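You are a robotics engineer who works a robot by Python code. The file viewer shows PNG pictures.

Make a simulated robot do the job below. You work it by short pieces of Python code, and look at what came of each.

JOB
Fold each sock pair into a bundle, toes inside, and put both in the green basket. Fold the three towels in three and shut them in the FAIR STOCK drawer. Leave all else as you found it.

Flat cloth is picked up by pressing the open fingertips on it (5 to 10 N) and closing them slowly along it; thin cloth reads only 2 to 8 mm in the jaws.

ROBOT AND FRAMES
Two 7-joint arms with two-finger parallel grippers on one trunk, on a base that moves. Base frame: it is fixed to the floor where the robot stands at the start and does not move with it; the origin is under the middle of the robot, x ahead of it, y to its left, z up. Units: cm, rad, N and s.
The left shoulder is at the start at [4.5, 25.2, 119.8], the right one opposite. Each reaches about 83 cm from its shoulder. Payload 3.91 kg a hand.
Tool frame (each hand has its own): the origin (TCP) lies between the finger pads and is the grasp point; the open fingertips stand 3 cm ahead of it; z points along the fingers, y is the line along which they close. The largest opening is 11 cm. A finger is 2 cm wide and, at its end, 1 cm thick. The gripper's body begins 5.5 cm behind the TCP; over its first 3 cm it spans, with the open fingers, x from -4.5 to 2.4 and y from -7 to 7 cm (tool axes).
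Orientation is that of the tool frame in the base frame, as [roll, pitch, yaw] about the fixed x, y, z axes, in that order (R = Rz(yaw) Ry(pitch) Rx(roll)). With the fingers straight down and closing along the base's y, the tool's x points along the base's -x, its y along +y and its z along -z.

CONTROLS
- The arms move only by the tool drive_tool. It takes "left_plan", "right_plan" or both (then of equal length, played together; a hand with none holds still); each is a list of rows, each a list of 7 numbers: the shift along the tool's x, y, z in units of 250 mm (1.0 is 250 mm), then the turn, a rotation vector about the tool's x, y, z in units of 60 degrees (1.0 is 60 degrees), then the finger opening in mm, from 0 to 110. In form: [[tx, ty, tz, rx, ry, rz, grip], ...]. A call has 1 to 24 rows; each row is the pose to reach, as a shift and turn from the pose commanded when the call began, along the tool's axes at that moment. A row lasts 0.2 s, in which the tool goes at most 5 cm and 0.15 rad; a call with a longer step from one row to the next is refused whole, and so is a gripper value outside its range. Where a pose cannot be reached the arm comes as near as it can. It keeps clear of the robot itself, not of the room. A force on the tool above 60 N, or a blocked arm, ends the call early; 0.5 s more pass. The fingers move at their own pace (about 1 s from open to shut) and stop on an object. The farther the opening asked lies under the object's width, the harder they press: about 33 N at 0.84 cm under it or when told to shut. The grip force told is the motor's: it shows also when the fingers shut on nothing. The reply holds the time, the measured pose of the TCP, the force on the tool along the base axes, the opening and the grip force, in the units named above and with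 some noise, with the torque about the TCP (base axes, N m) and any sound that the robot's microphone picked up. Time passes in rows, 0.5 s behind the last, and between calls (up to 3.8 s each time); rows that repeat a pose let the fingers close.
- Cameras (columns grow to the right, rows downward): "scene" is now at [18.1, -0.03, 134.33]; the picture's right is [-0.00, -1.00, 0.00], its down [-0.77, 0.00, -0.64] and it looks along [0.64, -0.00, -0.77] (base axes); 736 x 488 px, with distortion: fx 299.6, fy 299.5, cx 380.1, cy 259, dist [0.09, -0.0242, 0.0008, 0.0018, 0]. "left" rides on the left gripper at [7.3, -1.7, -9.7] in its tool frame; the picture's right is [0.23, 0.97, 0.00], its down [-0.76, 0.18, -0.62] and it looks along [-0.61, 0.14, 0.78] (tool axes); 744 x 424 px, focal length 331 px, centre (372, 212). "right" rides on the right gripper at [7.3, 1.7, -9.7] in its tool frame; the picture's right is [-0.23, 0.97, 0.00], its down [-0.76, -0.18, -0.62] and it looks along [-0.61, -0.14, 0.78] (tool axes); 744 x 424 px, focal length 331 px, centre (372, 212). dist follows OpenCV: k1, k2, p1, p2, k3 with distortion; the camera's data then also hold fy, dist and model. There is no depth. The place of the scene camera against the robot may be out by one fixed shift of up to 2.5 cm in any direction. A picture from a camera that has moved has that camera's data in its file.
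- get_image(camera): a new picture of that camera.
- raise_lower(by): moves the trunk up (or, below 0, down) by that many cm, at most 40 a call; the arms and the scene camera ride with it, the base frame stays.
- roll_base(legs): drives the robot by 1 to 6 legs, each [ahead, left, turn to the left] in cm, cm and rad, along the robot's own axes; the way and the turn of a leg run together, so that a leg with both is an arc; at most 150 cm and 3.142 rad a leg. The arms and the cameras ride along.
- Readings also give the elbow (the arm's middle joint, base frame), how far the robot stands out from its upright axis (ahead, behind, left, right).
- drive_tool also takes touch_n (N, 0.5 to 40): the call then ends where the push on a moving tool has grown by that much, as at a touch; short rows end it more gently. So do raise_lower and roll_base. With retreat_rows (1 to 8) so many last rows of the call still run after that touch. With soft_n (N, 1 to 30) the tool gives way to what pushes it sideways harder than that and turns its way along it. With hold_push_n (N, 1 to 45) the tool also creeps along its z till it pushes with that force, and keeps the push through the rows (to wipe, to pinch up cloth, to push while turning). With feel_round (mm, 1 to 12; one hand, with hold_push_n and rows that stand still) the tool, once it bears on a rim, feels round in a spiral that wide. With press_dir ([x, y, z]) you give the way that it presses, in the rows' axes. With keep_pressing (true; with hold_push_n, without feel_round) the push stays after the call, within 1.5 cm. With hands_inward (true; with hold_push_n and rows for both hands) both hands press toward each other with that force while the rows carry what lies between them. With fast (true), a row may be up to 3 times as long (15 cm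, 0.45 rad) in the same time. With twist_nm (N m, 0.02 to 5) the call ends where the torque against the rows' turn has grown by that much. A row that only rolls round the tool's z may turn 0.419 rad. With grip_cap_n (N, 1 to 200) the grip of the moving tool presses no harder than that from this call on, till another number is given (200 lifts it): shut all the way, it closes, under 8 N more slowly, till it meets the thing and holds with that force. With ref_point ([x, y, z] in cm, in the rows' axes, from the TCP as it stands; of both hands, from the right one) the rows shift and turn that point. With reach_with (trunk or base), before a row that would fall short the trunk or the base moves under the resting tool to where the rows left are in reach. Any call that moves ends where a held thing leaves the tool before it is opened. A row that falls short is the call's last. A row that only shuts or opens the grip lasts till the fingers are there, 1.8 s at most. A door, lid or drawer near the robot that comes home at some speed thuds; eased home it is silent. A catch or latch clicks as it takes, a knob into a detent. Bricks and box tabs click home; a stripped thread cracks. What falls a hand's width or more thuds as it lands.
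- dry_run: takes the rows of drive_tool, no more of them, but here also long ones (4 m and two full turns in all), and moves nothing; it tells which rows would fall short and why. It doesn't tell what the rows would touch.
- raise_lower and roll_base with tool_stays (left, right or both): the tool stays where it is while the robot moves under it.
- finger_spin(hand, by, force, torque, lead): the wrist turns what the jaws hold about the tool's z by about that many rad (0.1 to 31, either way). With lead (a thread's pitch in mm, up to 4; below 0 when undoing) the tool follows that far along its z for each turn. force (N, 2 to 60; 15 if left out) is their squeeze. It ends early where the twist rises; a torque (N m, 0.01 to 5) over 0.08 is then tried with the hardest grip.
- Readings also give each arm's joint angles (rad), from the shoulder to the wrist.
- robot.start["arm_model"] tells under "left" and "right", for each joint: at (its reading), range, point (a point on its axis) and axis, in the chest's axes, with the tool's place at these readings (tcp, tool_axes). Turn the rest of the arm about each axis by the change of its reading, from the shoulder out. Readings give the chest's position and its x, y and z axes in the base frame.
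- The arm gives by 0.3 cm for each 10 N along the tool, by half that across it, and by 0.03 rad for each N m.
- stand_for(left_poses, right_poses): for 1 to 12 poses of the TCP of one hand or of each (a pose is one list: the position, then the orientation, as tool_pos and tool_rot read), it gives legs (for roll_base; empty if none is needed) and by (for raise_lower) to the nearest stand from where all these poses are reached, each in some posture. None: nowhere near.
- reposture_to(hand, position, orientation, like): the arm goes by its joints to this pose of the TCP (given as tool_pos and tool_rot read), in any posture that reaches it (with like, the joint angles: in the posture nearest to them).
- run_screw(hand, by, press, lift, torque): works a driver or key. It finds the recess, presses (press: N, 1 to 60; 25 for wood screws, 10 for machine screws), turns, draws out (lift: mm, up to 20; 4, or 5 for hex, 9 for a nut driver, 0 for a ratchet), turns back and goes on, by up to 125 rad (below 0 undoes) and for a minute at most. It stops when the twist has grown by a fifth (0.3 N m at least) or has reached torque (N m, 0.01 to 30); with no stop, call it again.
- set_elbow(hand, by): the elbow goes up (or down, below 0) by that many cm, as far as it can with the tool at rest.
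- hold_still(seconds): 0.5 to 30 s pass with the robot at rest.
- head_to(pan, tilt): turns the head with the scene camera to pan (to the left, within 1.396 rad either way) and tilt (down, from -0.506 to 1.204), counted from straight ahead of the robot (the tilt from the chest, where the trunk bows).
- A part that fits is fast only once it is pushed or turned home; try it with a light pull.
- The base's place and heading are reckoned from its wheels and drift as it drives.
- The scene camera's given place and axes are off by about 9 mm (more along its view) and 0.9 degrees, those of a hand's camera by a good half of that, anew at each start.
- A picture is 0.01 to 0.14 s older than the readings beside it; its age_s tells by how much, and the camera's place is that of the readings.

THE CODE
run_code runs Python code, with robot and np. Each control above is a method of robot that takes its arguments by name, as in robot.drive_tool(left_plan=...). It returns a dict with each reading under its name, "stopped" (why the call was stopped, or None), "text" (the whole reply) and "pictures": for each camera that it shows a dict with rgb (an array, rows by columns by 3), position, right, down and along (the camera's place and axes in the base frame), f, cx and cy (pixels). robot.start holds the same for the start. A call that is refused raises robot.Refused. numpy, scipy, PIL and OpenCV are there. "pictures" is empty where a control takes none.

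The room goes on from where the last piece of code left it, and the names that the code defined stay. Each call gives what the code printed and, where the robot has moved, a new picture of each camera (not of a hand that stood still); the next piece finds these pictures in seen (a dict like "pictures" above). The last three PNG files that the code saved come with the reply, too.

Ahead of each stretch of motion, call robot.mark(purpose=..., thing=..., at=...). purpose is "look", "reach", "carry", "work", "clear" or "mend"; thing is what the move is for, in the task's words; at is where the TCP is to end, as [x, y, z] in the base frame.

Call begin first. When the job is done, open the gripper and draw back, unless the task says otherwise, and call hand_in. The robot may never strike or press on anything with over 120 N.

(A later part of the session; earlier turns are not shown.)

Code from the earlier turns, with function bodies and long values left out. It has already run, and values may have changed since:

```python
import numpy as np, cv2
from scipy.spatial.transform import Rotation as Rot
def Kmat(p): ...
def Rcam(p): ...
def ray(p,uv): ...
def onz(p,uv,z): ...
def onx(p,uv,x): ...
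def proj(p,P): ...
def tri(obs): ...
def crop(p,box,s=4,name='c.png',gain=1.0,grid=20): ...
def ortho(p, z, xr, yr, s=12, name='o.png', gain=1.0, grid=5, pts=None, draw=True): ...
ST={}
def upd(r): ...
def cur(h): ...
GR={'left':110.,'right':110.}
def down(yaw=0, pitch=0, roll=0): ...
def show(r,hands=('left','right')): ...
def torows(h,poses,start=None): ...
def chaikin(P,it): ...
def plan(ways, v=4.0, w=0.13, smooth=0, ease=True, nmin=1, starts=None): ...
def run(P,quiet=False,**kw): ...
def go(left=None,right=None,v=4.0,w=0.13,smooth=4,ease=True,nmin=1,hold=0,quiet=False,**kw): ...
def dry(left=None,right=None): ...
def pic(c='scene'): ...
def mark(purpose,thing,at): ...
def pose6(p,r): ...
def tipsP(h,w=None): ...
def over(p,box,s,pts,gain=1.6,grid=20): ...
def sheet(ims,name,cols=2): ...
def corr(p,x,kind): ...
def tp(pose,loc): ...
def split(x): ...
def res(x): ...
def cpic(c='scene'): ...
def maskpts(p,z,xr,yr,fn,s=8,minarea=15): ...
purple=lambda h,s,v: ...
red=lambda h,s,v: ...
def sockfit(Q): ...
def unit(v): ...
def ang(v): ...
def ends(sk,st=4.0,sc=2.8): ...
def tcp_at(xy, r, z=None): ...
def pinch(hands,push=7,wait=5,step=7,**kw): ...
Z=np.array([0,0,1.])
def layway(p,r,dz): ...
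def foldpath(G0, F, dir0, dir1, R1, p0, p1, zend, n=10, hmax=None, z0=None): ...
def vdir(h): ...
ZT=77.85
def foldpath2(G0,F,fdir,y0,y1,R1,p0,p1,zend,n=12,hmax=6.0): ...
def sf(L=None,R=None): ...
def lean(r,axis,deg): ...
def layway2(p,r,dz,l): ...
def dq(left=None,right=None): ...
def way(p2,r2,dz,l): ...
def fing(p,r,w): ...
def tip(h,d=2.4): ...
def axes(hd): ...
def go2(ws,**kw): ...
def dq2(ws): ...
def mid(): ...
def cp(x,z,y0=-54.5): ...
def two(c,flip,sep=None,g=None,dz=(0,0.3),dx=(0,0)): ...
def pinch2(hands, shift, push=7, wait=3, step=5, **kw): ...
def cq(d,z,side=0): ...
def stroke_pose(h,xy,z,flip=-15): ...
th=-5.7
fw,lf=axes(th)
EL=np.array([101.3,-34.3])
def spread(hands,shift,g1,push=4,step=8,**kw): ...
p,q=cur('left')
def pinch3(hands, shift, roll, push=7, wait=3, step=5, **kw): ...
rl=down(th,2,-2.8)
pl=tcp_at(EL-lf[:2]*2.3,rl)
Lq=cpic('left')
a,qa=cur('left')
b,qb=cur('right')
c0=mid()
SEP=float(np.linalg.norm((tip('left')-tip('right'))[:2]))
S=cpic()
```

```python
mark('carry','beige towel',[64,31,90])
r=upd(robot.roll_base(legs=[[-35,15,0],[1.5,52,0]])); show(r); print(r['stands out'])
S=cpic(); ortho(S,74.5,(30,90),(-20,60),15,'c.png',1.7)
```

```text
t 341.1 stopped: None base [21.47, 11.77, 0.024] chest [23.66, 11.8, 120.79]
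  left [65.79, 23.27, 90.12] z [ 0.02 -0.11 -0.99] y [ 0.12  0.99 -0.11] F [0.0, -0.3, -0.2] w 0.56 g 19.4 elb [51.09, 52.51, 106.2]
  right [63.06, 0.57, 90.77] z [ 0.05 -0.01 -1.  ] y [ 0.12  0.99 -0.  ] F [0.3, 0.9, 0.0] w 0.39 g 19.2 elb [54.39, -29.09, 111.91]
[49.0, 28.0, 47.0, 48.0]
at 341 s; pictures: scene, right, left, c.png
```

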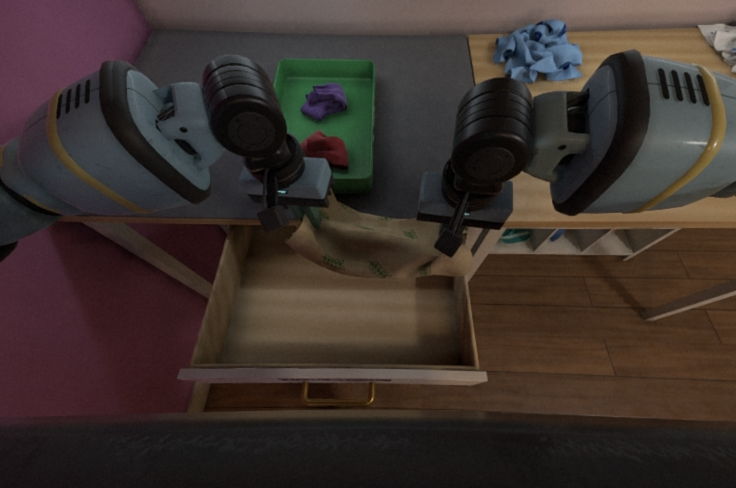

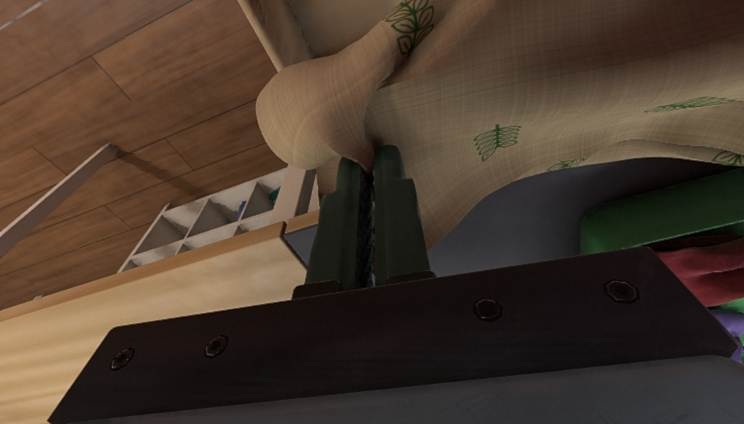

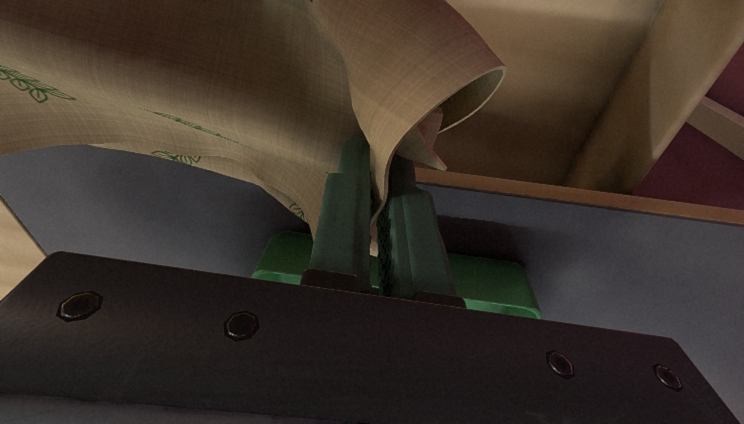

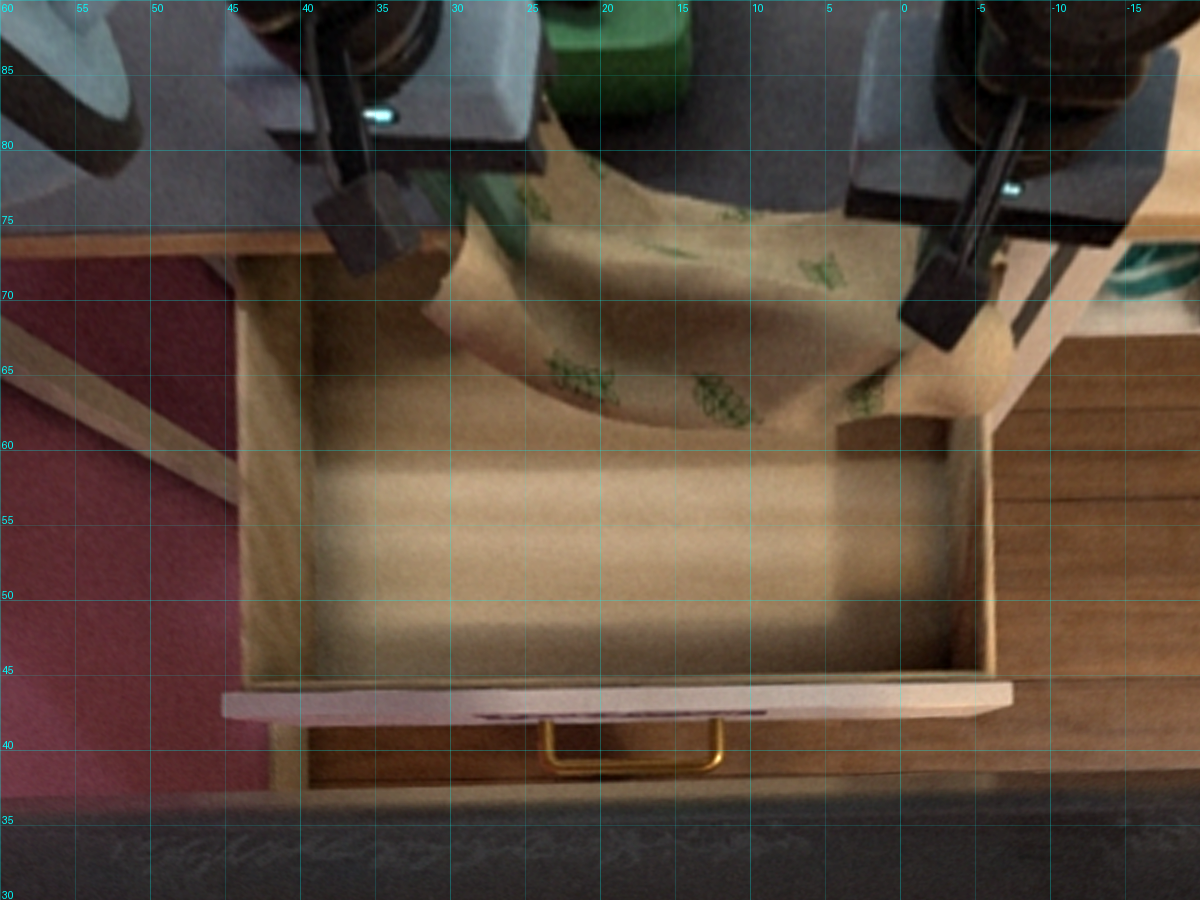

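```python
ZD=65.5
print('edge',onz(S,[[60,216.5],[470,226]],ZT))
dth=0.9; hdg=ang(tip('left')-tip('right'))-90; print(hdg)
Rz=Rot.from_euler('z',dth-hdg,degrees=True); Q0={h:Rz*cur(h)[1] for h in('left','right')}; fw,lf=axes(dth); SEP=22.6
W=[two([60,19.4,84],-4),two([60.5,19.4,74.5],-8),two([65,19.4,70.5],-13),two([68,19.4,ZD+2.2],-14,23.0)]
t=dq2(W+[two([68,19.4,ZD+.5],-14,23.0)]); print(t)
if t=='OK':
    mark('carry','beige towel',W[-1][0][0])
    r=go2(W,v=2.6,smooth=3)
S=cpic(); ortho(S,ZD+.5,(40,85),(-10,50),20,'c.png',2.0)
```

```text
edge [[71.51 74.88 77.85]
 [72.03 -6.81 77.85]]
-6.699597844307419
OK
t 344.3 stopped: None base [21.47, 11.77, 0.024] chest [23.55, 11.81, 120.88]
  left [67.14, 31.07, 70.0] z [ 0.27 -0.1  -0.96] y [ 0.01  0.99 -0.1 ] F [-0.2, -0.5, 0.3] w 0.56 g 19.3 elb [43.79, 55.19, 99.4]
  right [67.44, 7.99, 70.46] z [ 0.3   0.   -0.96] y [-0.01  1.    0.  ] F [0.0, 1.8, 4.5] w 0.39 g 19.9 elb [53.69, -18.58, 102.2]
  | left joints allow a turn about the tool's z of: [4.887, -2.967] | right joints allow a turn about the tool's z of: [2.443, -4.887]
at 345 s; pictures: scene, right, left, c.png
```

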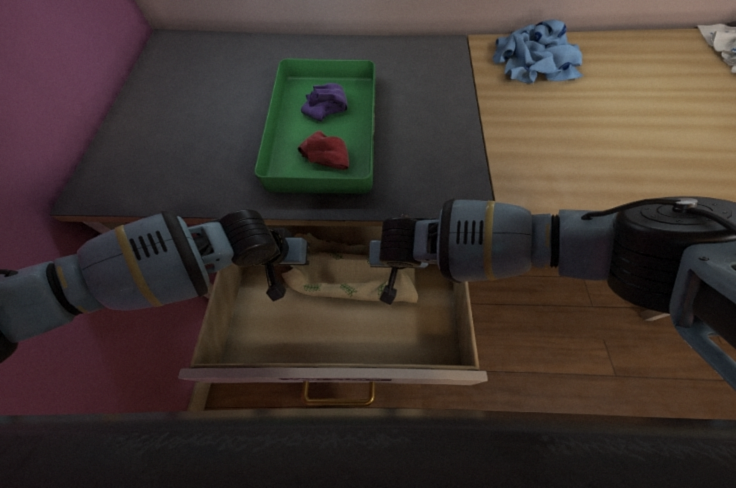

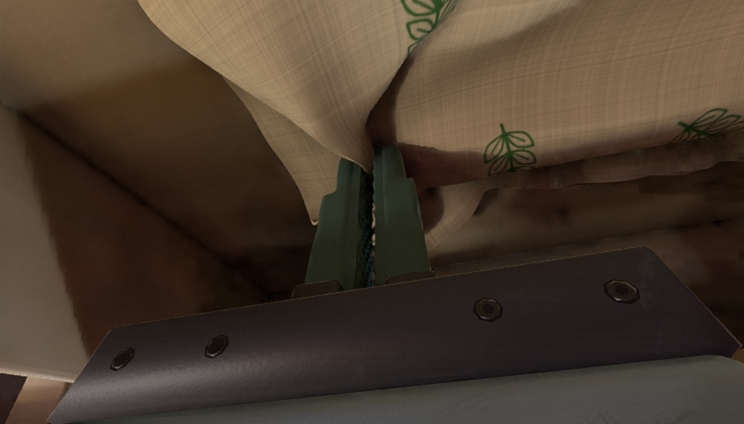

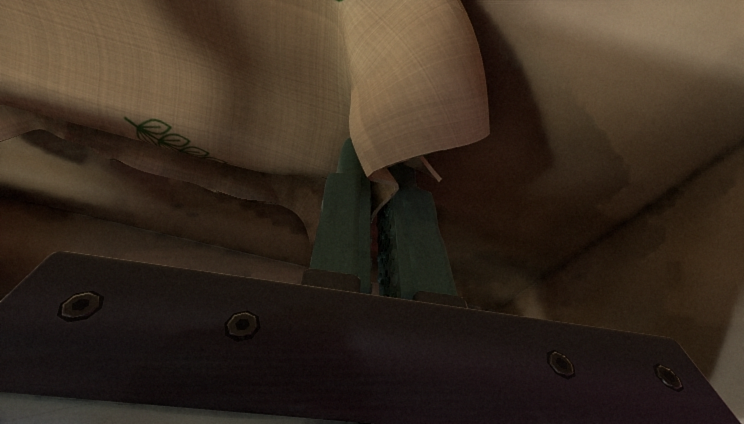

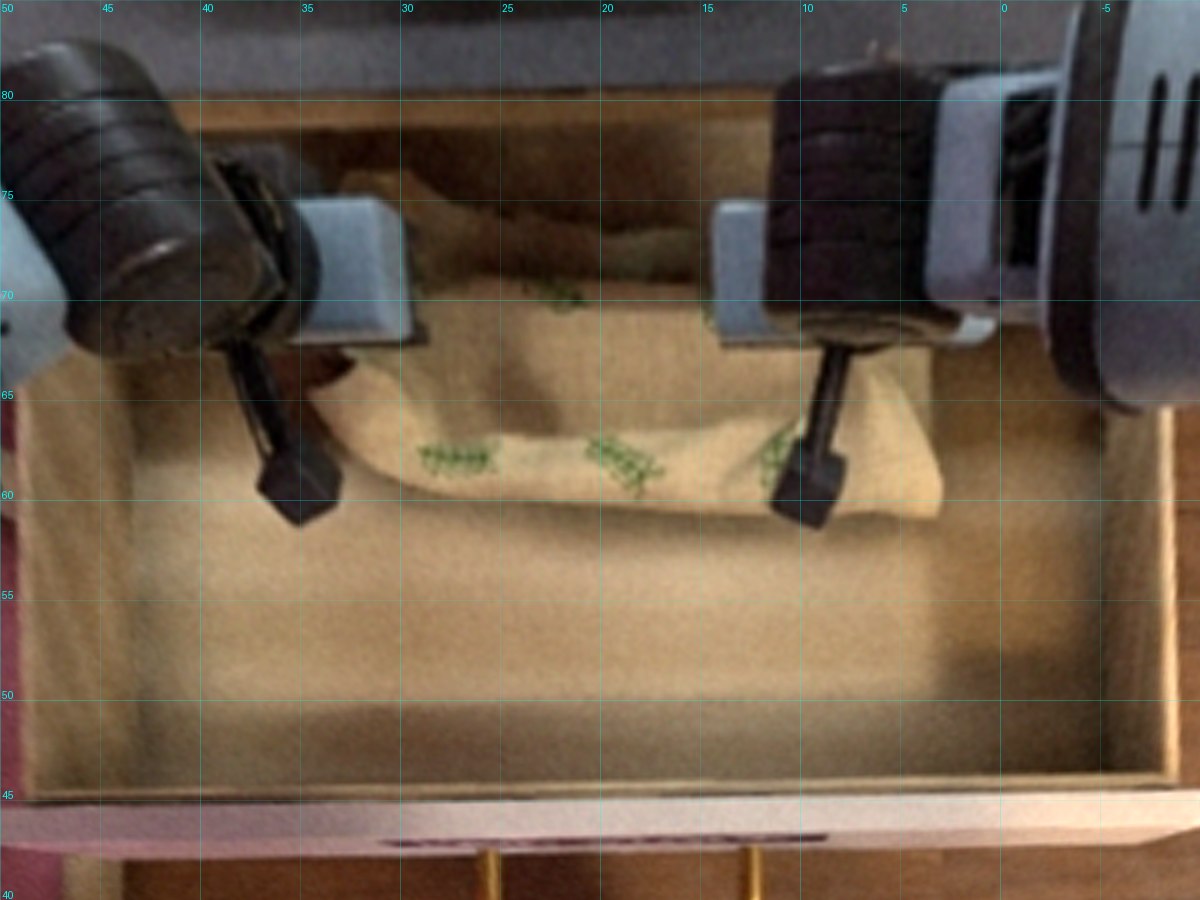

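```python
import inspect
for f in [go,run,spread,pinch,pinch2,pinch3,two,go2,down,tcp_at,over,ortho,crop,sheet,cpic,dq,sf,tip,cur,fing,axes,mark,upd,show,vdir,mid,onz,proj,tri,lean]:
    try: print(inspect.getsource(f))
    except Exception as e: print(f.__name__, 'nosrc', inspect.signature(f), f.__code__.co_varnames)
ims=[]
for c in ['scene','left','right']:
    p=cpic(c)
    from PIL import Image
    Image.fromarray(p['rgb']).save(f'/tmp/{c}_now.png')
```

```text
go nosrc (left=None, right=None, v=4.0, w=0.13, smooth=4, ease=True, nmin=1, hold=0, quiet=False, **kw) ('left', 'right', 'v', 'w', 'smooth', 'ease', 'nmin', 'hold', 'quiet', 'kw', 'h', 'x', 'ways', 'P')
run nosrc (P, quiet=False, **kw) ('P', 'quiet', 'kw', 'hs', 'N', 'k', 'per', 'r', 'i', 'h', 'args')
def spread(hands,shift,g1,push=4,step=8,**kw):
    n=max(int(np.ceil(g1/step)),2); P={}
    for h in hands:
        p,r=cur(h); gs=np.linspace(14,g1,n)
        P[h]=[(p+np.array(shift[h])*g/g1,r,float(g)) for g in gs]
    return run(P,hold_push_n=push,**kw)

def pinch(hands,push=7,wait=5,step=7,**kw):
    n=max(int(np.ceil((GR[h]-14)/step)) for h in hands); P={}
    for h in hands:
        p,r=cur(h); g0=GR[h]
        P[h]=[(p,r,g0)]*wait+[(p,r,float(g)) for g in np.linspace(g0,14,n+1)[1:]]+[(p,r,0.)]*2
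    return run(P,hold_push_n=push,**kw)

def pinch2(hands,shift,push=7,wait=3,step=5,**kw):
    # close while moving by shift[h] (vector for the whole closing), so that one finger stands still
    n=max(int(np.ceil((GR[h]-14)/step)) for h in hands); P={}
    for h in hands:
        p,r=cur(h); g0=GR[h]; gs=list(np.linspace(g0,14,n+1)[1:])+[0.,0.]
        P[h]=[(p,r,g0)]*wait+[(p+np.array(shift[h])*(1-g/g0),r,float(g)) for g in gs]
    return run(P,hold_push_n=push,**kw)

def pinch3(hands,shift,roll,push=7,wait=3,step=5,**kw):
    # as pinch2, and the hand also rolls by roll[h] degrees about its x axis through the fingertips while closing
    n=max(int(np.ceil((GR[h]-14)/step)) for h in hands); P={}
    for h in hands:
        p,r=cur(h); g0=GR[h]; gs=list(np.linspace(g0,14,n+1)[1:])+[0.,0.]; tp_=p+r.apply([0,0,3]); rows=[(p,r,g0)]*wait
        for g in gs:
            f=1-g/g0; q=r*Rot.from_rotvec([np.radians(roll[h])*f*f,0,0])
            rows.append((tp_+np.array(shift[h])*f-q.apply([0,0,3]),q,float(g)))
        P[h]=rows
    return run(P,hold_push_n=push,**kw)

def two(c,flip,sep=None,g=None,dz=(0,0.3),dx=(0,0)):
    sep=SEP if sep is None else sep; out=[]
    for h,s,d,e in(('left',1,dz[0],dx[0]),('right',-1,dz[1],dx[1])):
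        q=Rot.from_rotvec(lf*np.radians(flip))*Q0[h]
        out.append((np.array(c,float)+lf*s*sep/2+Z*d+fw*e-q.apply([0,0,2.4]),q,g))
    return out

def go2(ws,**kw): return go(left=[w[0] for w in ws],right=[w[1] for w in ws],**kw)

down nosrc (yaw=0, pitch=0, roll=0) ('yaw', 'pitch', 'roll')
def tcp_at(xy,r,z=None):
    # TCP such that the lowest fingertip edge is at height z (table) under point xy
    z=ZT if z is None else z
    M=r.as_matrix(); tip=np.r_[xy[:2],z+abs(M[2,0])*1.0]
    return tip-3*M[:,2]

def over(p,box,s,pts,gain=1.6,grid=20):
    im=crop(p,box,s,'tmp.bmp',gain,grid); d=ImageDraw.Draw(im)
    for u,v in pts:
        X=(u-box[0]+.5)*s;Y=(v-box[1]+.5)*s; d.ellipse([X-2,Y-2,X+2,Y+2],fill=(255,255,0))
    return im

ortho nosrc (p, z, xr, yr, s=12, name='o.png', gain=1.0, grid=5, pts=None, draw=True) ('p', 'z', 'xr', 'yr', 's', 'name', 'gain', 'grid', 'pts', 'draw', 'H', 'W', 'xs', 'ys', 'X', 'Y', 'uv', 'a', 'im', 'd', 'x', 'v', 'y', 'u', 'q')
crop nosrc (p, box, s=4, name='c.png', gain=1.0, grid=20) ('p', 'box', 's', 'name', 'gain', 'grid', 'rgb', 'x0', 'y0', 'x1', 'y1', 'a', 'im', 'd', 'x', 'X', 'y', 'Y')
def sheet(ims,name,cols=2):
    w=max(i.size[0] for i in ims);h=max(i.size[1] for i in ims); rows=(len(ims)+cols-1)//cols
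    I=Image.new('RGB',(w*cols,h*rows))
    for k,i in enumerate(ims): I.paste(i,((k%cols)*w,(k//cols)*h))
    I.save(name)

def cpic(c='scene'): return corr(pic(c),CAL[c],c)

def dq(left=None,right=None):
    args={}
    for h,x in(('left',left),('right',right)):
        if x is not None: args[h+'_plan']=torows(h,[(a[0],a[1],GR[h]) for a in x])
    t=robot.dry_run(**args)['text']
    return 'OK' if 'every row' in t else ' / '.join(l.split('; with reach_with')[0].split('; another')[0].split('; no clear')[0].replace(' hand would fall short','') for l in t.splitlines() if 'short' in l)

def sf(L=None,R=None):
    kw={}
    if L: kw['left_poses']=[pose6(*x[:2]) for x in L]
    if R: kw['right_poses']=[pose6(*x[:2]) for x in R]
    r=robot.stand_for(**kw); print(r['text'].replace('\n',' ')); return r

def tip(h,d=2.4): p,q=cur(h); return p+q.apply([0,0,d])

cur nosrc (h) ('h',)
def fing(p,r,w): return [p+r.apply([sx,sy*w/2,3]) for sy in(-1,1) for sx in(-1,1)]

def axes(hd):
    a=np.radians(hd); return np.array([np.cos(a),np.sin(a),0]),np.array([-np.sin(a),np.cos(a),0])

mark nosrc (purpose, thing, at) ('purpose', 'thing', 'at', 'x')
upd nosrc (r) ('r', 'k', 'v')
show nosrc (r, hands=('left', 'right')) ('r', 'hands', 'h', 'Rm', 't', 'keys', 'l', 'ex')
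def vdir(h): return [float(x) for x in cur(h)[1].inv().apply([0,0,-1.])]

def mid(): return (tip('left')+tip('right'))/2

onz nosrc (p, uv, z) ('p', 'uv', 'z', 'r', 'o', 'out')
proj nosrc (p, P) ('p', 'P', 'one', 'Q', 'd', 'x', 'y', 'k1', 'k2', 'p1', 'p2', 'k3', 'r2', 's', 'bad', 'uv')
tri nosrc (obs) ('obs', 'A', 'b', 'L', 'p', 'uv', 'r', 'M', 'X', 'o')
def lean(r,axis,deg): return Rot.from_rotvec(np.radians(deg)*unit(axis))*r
at 345 s; pictures: scene_now.png, left_now.png, right_now.png
```

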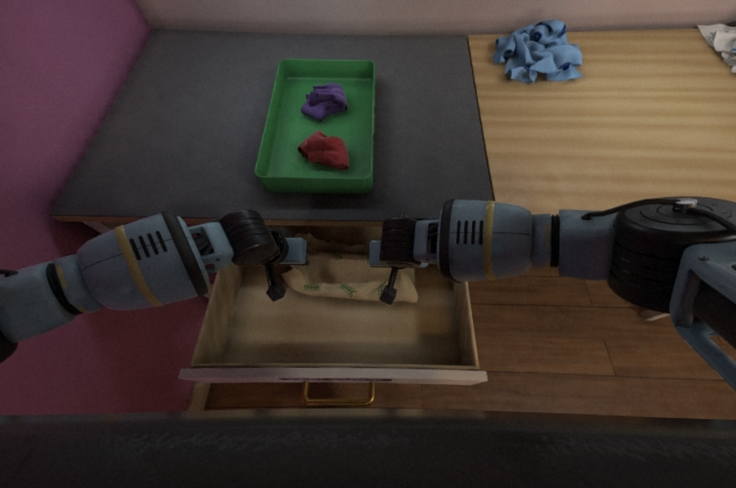

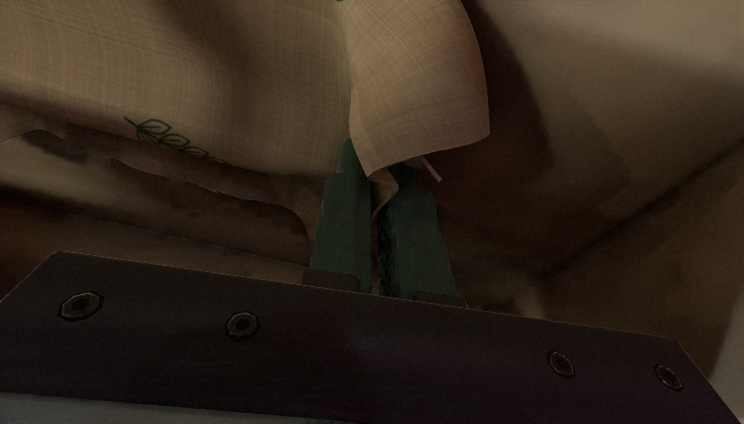

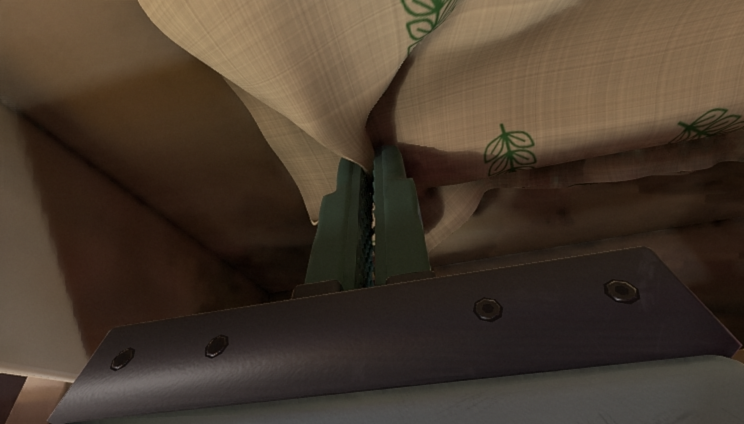

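```python
print(ST.keys())
for k,v in ST.items():
    if k not in('text','pictures'): print(k,v)
ps=cpic('scene');pl=cpic('left');pr=cpic('right')
crop(ps,(230,190,480,330),5,'a.png',2.0,20)
crop(pr,(0,0,744,424),1.6,'b.png',2.2,40) if False else None
Image.fromarray(np.clip(pr['rgb']*2.4,0,255).astype('uint8')).resize((1302,742)).save('b.png')
Image.fromarray(np.clip(pl['rgb']*2.8,0,255).astype('uint8')).resize((1302,742)).save('c.png')
```

```text
dict_keys(['stopped', 'clock', 'left_tool_pos', 'left_tool_rot', 'left_wrist_force', 'left_wrist_torque', 'left_width', 'left_gripper_force', 'left_joint angles', 'left_elbow', 'right_tool_pos', 'right_tool_rot', 'right_wrist_force', 'right_wrist_torque', 'right_width', 'right_gripper_force', 'right_joint angles', 'right_elbow', 'trunk travel left (down, up)', 'robot x, y, heading', 'stands out', 'chest position', 'chest axes', 'head pan, tilt', 'arm_model', "left joints allow a turn about the tool's z of", "right joints allow a turn about the tool's z of", 'left_mean force', 'right_mean force', 'right hand out of reach, approached as far as the arm can', 'left hand out of reach, approached as far as the arm can', 'stopped in row 4 (left hand)'])
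stopped None
clock 344.3
left_tool_pos [67.14, 31.07, 70.0]
left_tool_rot [-3.037, 0.27, -3.128]
left_wrist_force [-0.2, -0.5, 0.3]
left_wrist_torque [0.01, 0.0, -0.02]
left_width 0.56
left_gripper_force 19.3
left_joint angles [1.061, 0.649, -1.379, 1.588, 0.696, -1.025, 1.042]
left_elbow [43.79, 55.19, 99.4]
right_tool_pos [67.44, 7.99, 70.46]
right_tool_rot [3.14, 0.3, -3.136]
right_wrist_force [0.0, 1.8, 4.5]
right_wrist_torque [-0.04, 0.03, -0.08]
right_width 0.39
right_gripper_force 19.9
right_joint angles [1.349, 0.262, -1.805, 1.429, 0.721, -1.115, 1.496]
right_elbow [53.69, -18.58, 102.2]
trunk travel left (down, up) [-45.8, 5.7]
robot x, y, heading [21.47, 11.77, 0.024]
stands out [49.0, 28.0, 50.0, 38.0]
chest position [23.55, 11.81, 120.88]
chest axes [[0.9441, 0.0196, -0.329], [-0.0209, 0.9998, -0.0002], [0.3289, 0.007, 0.9443]]
head pan, tilt [0.002, 1.121]
arm_model {'left': {'at': [0.94178, 0.98245, -0.86691, 2.14833, 1.08018, -1.6921, 0.95714], 'range': [[-1.15192, 2.96706], [-0.40143, 2.56563], [-2.56563, 2.56563], [0.03491, 2.51327], [-2.86234, 2.86234], [-2.00713, 2.00713], [-3.00197, 3.00197]], 'point': [[2.0, 18.2, 0.0], [2.0, 25.2, 0.0], [6.48, 33.51, -3.26], [19.61, 51.62, -10.41], [27.16, 45.07, -8.0], [37.68, 28.18, -1.65], [39.5, 28.18, -6.83]], 'axis': [[0.0, -1.0, 0.0], [0.5884, 0.0, 0.8086], [-0.4487, -0.8319, 0.3265], [-0.0131, -0.3592, -0.9332], [-0.5037, 0.8086, -0.3041], [-0.768, -0.5803, -0.2708], [-0.3316, -0.0013, 0.9434]], 'slides': [False, False, False, False, False, False, False], 'tcp': [43.98, 28.2, -19.57], 'tool_axes': [[-0.9434, -0.0054, -0.3316], [-0.0055, 1.0, -0.0005], [0.3316, 0.0013, -0.9434]]}, 'right': {'at': [1.47184, 0.17471, -0.96063, 1.07442, 0.9245, -1.76645, 0.68696], 'range': [[-1.15192, 2.96706], [-0.40143, 2.56563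], [-2.56563, 2.56563], [0.03491, 2.51327], [-2.86234, 2.86234], [-2.00713, 2.00713], [-3.00197, 3.00197]], 'point': [[2.0, -18.2, 0.0], [2.0, -25.2, 0.0], [11.78, -26.94, -0.97], [35.21, -28.57, -1.57], [43.81, -24.02, 1.73], [57.21, -10.92, 10.97], [59.09, -10.91, 5.81]], 'axis': [[0.0, -1.0, 0.0], [-0.0989, 0.0, -0.9951], [0.9799, -0.1739, -0.0974], [-0.0181, -0.5643, 0.8254], [0.6412, 0.6268, 0.4426], [0.6015, -0.7688, 0.2173], [0.3427, 0.0026, -0.9394]], 'slides': [False, False, False, False, False, False, False], 'tcp': [63.72, -10.87, -6.88], 'tool_axes': [[-0.9394, -0.007, -0.3427], [-0.0074, 1.0, 0.0001], [0.3427, 0.0026, -0.9394]]}}
left joints allow a turn about the tool's z of [4.887, -2.967]
right joints allow a turn about the tool's z of [2.443, -4.887]
left_mean force [-0.92, 0.74, 6.87]
right_mean force [0.61, 0.27, 0.68]
right hand out of reach, approached as far as the arm can row 9 (row 9: joint 4 at its end (1 is at the shoulder); short by 0.9 cm and 0.07 rad)
left hand out of reach, approached as far as the arm can row 10 (row 10: the arm would meet the robot's body; short by 0.5 cm and 0.0 rad)
stopped in row 4 (left hand) the force on the tool changed by as much as was asked; the commanded pose now lies on the row's line, as far along as the tool got
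at 345 s; pictures: a.png, b.png, c.png
```

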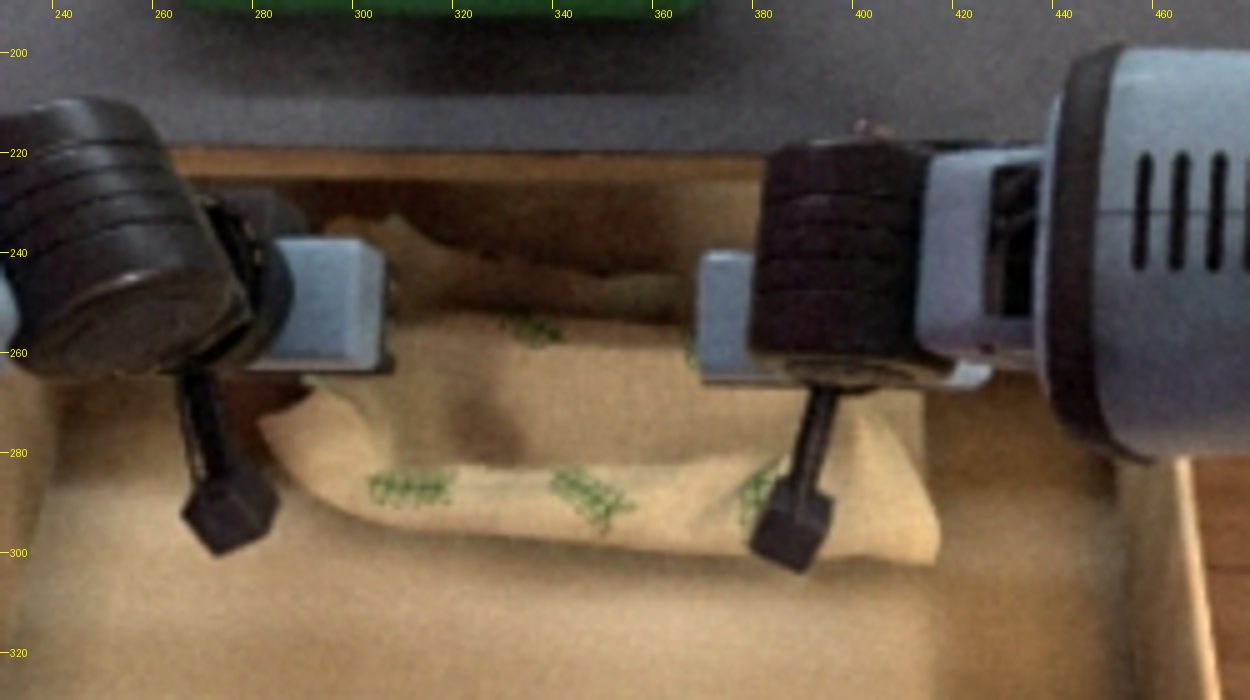

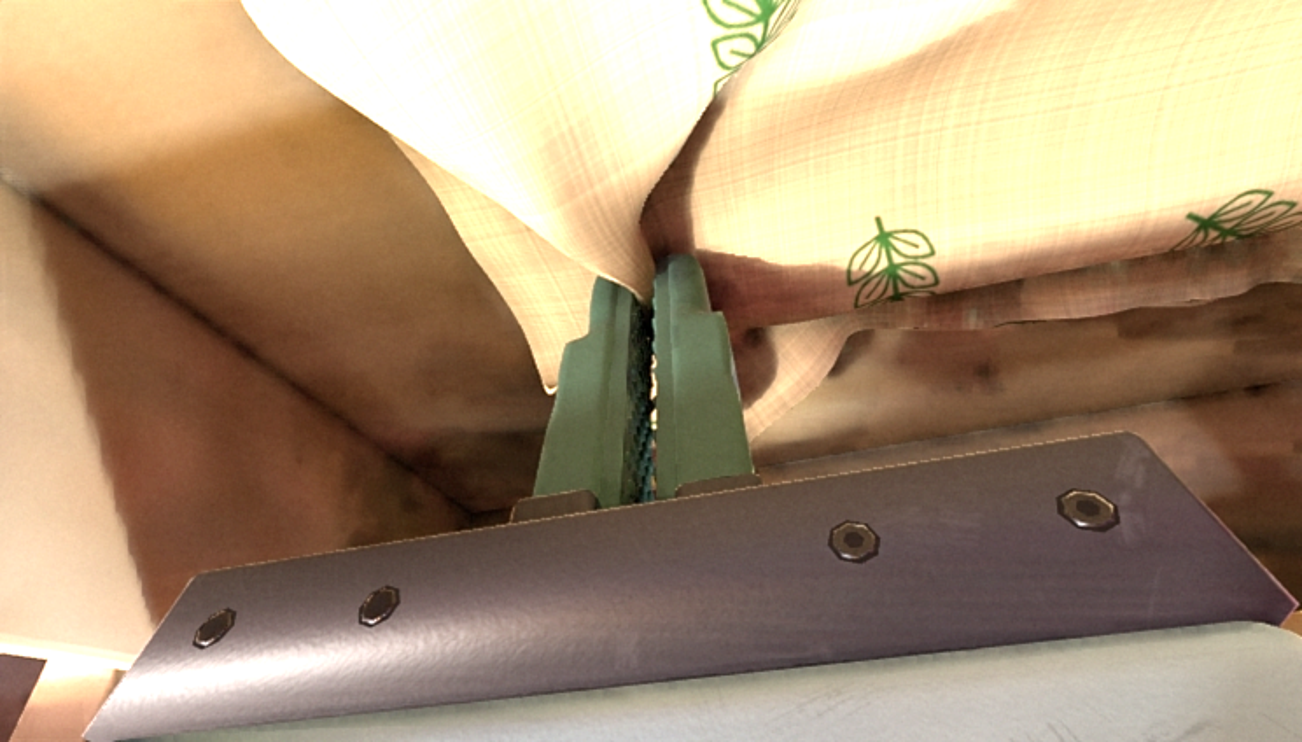

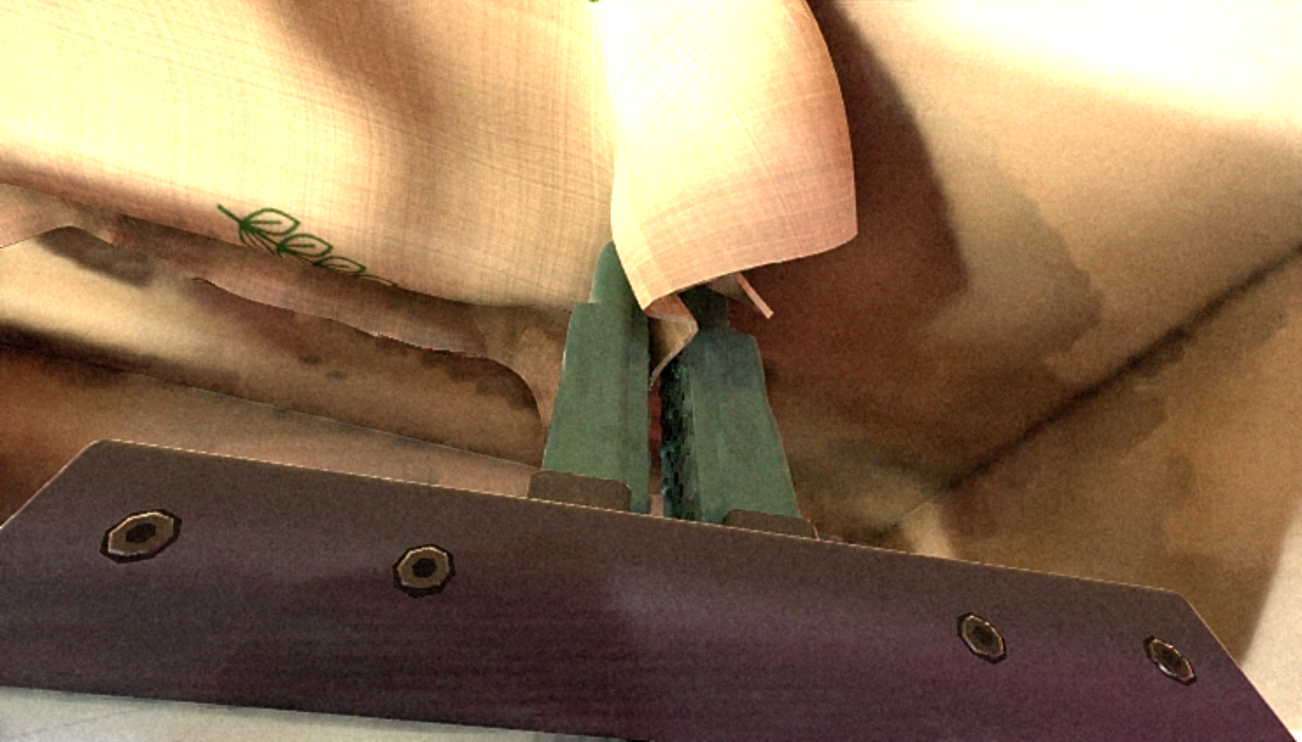

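```python
print(tri([(pl,(218/1.75,205/1.75)),(pr,(1187/1.75,213/1.75))]))
print(tri([(pl,(218/1.75,205/1.75)),(pr,(1187/1.75,213/1.75)),(ps,(330,253))]))
# floor/wall seam seen by right cam, left cam
for z in (63,64,65,66,67,68):
    print(z,np.round(onz(pr,[(35/1.75,200/1.75),(470/1.75,512/1.75)],z),1).tolist(),np.round(onz(pl,[(1300/1.75,247/1.75),(880/1.75,535/1.75)],z),1).tolist())
r=upd(robot.hold_still(seconds=0.5)) if False else None
```

```text
(array([68.94, 20.49, 67.54]), [0.21829665062030568, 0.21829665062029402])
(array([69.22, 21.69, 67.82]), [1.1686337370350692, 0.9726176826075918, 1.7729514267766833])
63 [[64.5, -8.6, 63.0], [89.9, -8.2, 63.0]] [[64.7, 46.5, 63.0], [86.0, 46.9, 63.0]]
64 [[64.0, -7.4, 64.0], [87.7, -7.0, 64.0]] [[64.3, 45.3, 64.0], [84.0, 45.7, 64.0]]
65 [[63.5, -6.1, 65.0], [85.4, -5.8, 65.0]] [[63.8, 44.2, 65.0], [82.0, 44.5, 65.0]]
66 [[63.1, -4.8, 66.0], [83.2, -4.5, 66.0]] [[63.3, 43.0, 66.0], [80.0, 43.3, 66.0]]
67 [[62.6, -3.6, 67.0], [81.0, -3.3, 67.0]] [[62.8, 41.8, 67.0], [78.0, 42.1, 67.0]]
68 [[62.1, -2.3, 68.0], [78.7, -2.1, 68.0]] [[62.4, 40.7, 68.0], [76.0, 40.9, 68.0]]
at 345 s; pictures: none, as the robot has not moved
```

```python
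print('table edge',onz(ps,[(300,219),(360,220),(440,218)],ZT))
L=cur('left');R=cur('right')
tl=L[0]+np.array([-1.0,0.5,-1.6]);tr=R[0]+np.array([-1.0,-0.5,-1.6])
mark('carry','beige towel into FAIR STOCK drawer',(tl+tr)/2)
r=go(left=[(tl,L[1],None)],right=[(tr,R[1],None)],v=0.6,touch_n=4)
```

```text
table edge [[72.72 28.41 77.85]
 [72.88 15.9  77.85]
 [73.83 -0.83 77.85]]
t 345.8 stopped: stopped in row 4 (left hand): the force on the tool changed by as much as was asked; the commanded pose now lies on the row's line, as far along as the tool got base [21.47, 11.77, 0.024] chest [23.59, 11.78, 120.86]
  left [66.88, 31.13, 69.68] z [ 0.27 -0.1  -0.96] y [ 0.01  0.99 -0.1 ] F [0.0, -1.2, 1.2] w 0.56 g 19.6 elb [43.61, 55.2, 99.31]
  right [67.27, 7.89, 70.08] z [ 0.29  0.   -0.96] y [-0.01  1.    0.  ] F [0.6, 1.7, 0.5] w 0.39 g 19.1 elb [53.5, -18.62, 101.91]
  | left joints allow a turn about the tool's z of: [4.887, -2.967] | right joints allow a turn about the tool's z of: [2.443, -4.887] | stopped in row 4 (left hand): the force on the tool changed by as much as was asked; the commanded pose now lies on the row's line, as far along as the tool got
at 346 s; pictures: scene, right, left
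```

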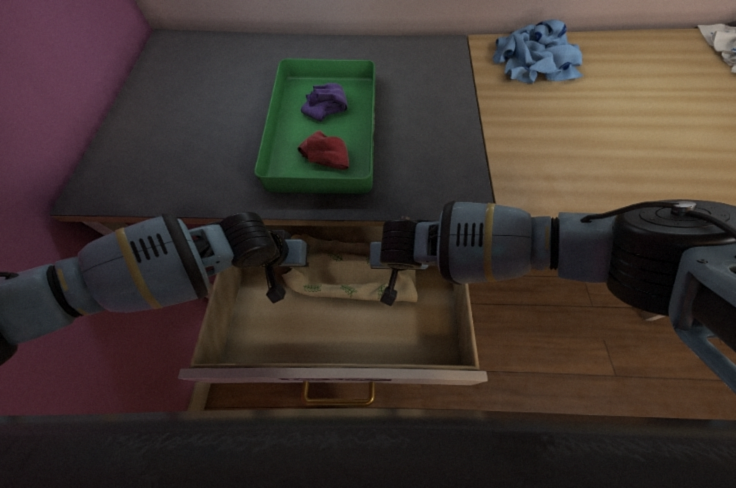

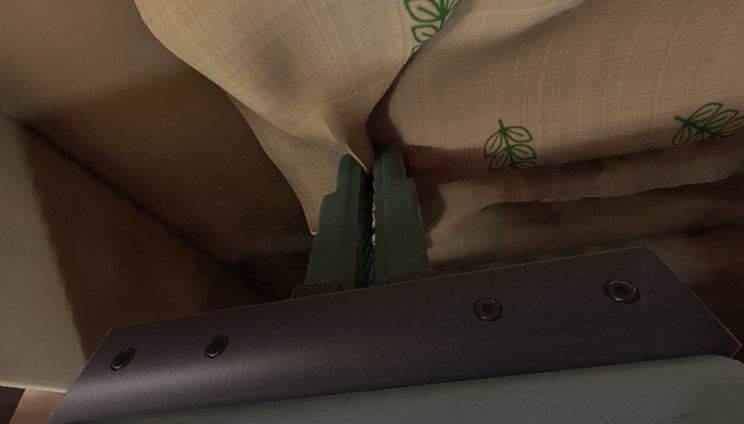

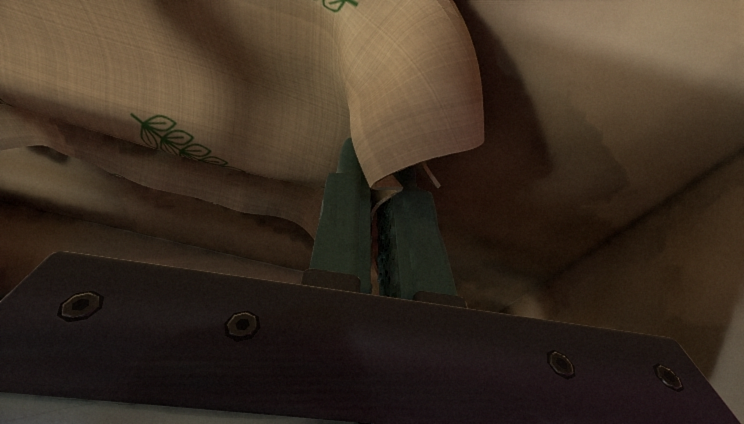

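```python
mark('clear','beige towel',mid())
P={}
for h,s in(('left',1),('right',-1)):
    p,r=cur(h); p1=p+np.array([-0.5,0.3*s,-0.7]); sh=lf*s*(2.9 if h=='left' else 2.4)
    P[h]=[(p+(p1-p)*k/2,r,0.) for k in(1,2)]+[(p1+sh*g/55,r,float(g)) for g in np.linspace(14,55,7)]
r=run(P,hold_push_n=3,grip_cap_n=200)
```

```text
t 348.1 stopped: None base [21.47, 11.77, 0.024] chest [23.57, 11.78, 120.87]
  left [66.42, 34.28, 68.86] z [ 0.27 -0.1  -0.96] y [ 0.01  0.99 -0.1 ] F [0.4, -2.7, 2.4] w 5.43 g 0.1 elb [42.3, 57.01, 99.69]
  right [66.9, 5.19, 69.23] z [ 0.3   0.   -0.95] y [-0.01  1.    0.  ] F [0.3, 1.6, 3.5] w 5.46 g 0.0 elb [52.79, -20.89, 101.72]
  | left joints allow a turn about the tool's z of: [4.887, -3.142] | right joints allow a turn about the tool's z of: [2.443, -4.887]
at 348 s; pictures: scene, right, left
```

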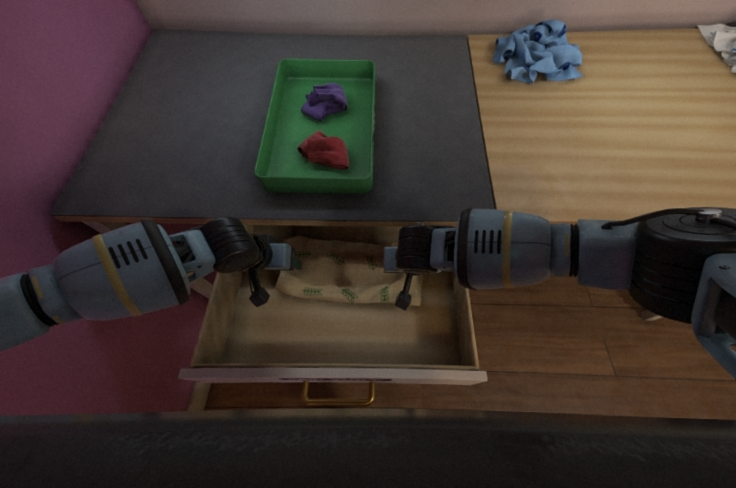

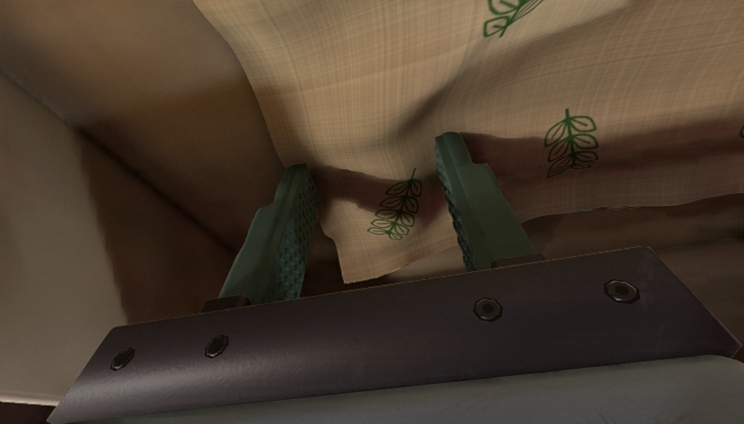

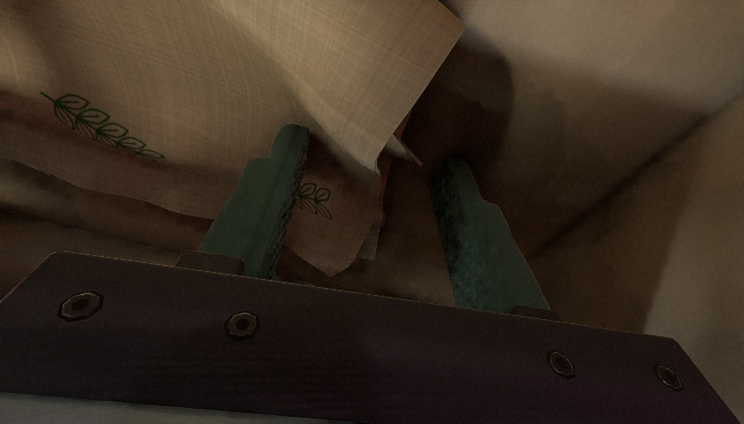

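```python
L=cur('left');R=cur('right')
qL=down(0,15);qR=down(0,15)
wl=[(L[0]+[-1,0,4],L[1],55),(L[0]+[-4,1,14],L[1],50),(np.array([58,37,94.]),qL,46)]
wr=[(R[0]+[-1,0,4],R[1],55),(R[0]+[-4,-2,14],R[1],50),(np.array([59,-11,94.]),qR,46)]
print(dq(wl,wr))
mark('clear','beige towel',(wl[-1][0]+wr[-1][0])/2)
r=go(left=wl,right=wr)
ps=cpic('scene')
crop(ps,(190,190,490,400),4,'a.png',2.2,20)
```

```text
OK
t 350.6 stopped: None base [21.47, 11.77, 0.024] chest [23.63, 11.78, 120.82]
  left [58.13, 37.11, 93.9] z [ 0.25  0.   -0.97] y [0.01 1.   0.  ] F [0.2, -0.3, 0.0] w 4.56 g 0.1 elb [40.3, 65.1, 110.51]
  right [59.1, -10.98, 93.97] z [ 0.26 -0.   -0.97] y [-0.  1. -0.] F [0.1, 0.5, 0.4] w 4.56 g 0.1 elb [45.3, -40.31, 116.0]
  | left joints allow a turn about the tool's z of: [4.363, -2.094] | right joints allow a turn about the tool's z of: [1.745, -4.712]
at 351 s; pictures: scene, right, left, a.png
```

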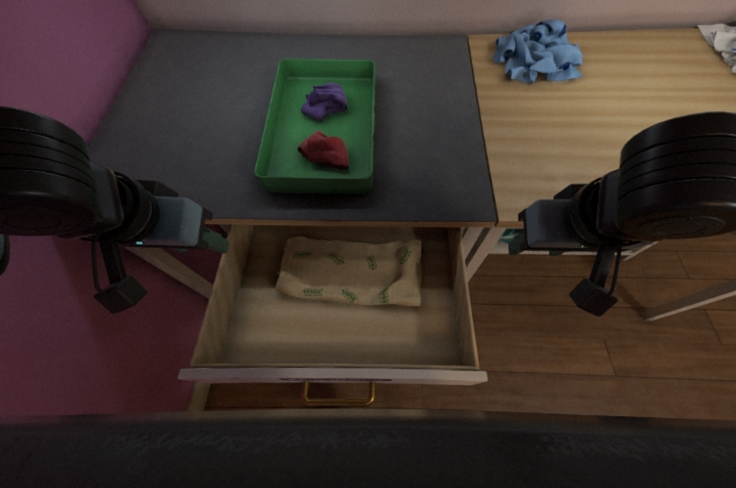

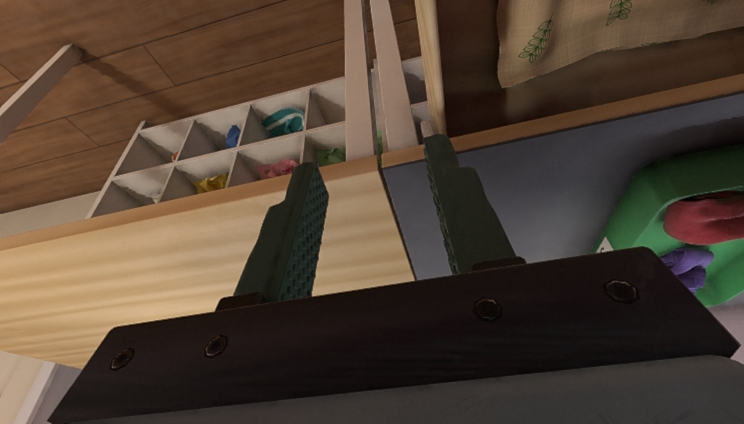

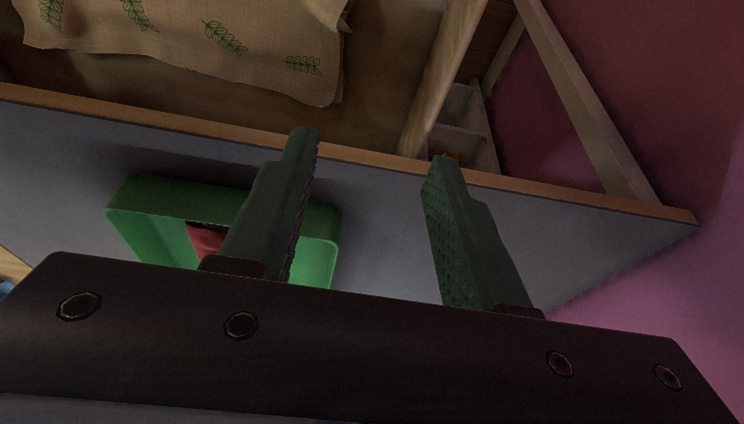

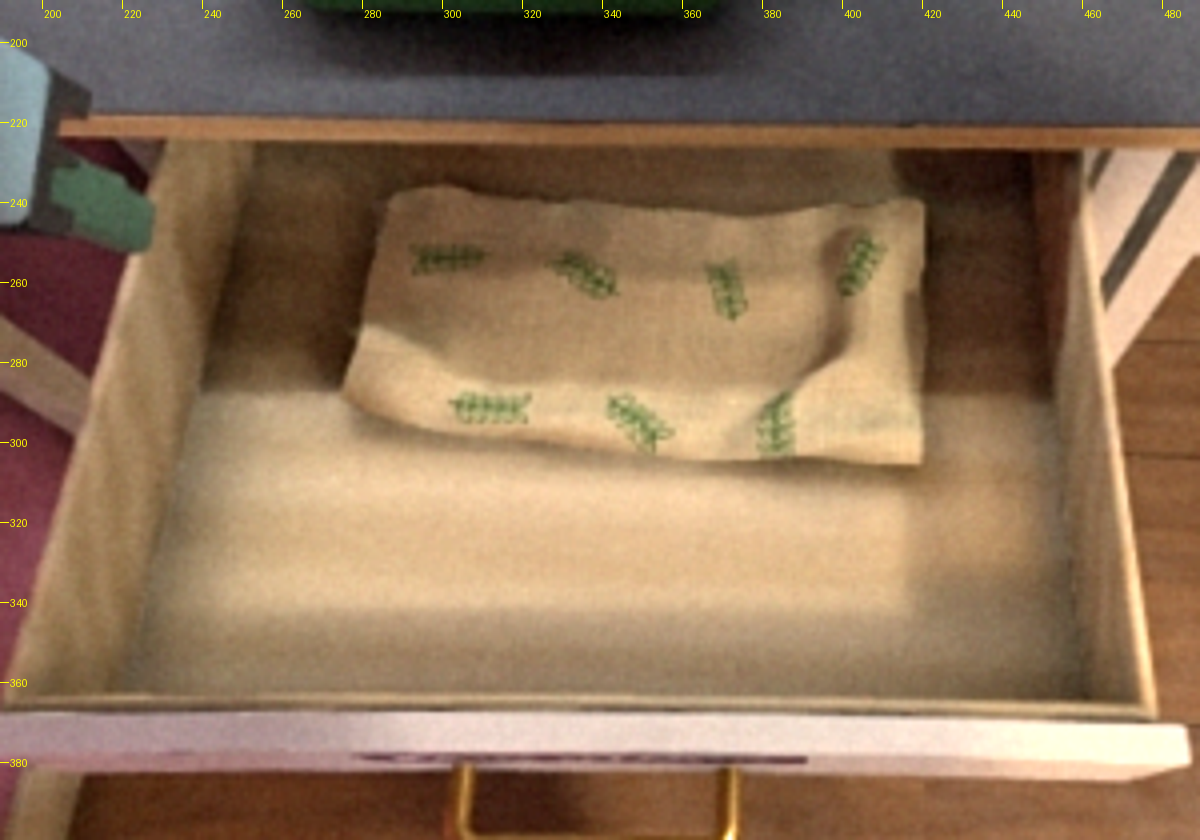

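```python
print('beige',np.round(onz(ps,[(276,288),(288,238),(420,240),(420,305),(350,303),(350,241)],66.3),1))
print('front wall',onz(ps,[(220,363),(470,365)],74.3))
ortho(ps,ZT+1,(100,140),(-50,0),16,'a.png',1.5,5)
crop(ps,(480,10,600,95),9,'b.png',1.5,10)
# table legs on floor
print('leg foot',onz(ps,[(645,319)],0))
print('table edge',onz(ps,[(498,221),(520,221),(470,36)],ZT))
```

```text
beige [[61.6 34.9 66.3]
 [74.6 34.4 66.3]
 [75.   1.9 66.3]
 [58.5  2.4 66.3]
 [58.5 18.  66.3]
 [74.3 19.1 66.3]]
front wall [[44.67 38.92 74.3 ]
 [45.41 -4.92 74.3 ]]
leg foot [[ 76.9  -99.66   0.  ]]
table edge [[ 73.36 -12.58  77.85]
 [ 73.45 -16.95  77.85]
 [135.95 -12.27  77.85]]
at 351 s; pictures: a.png, b.png
```

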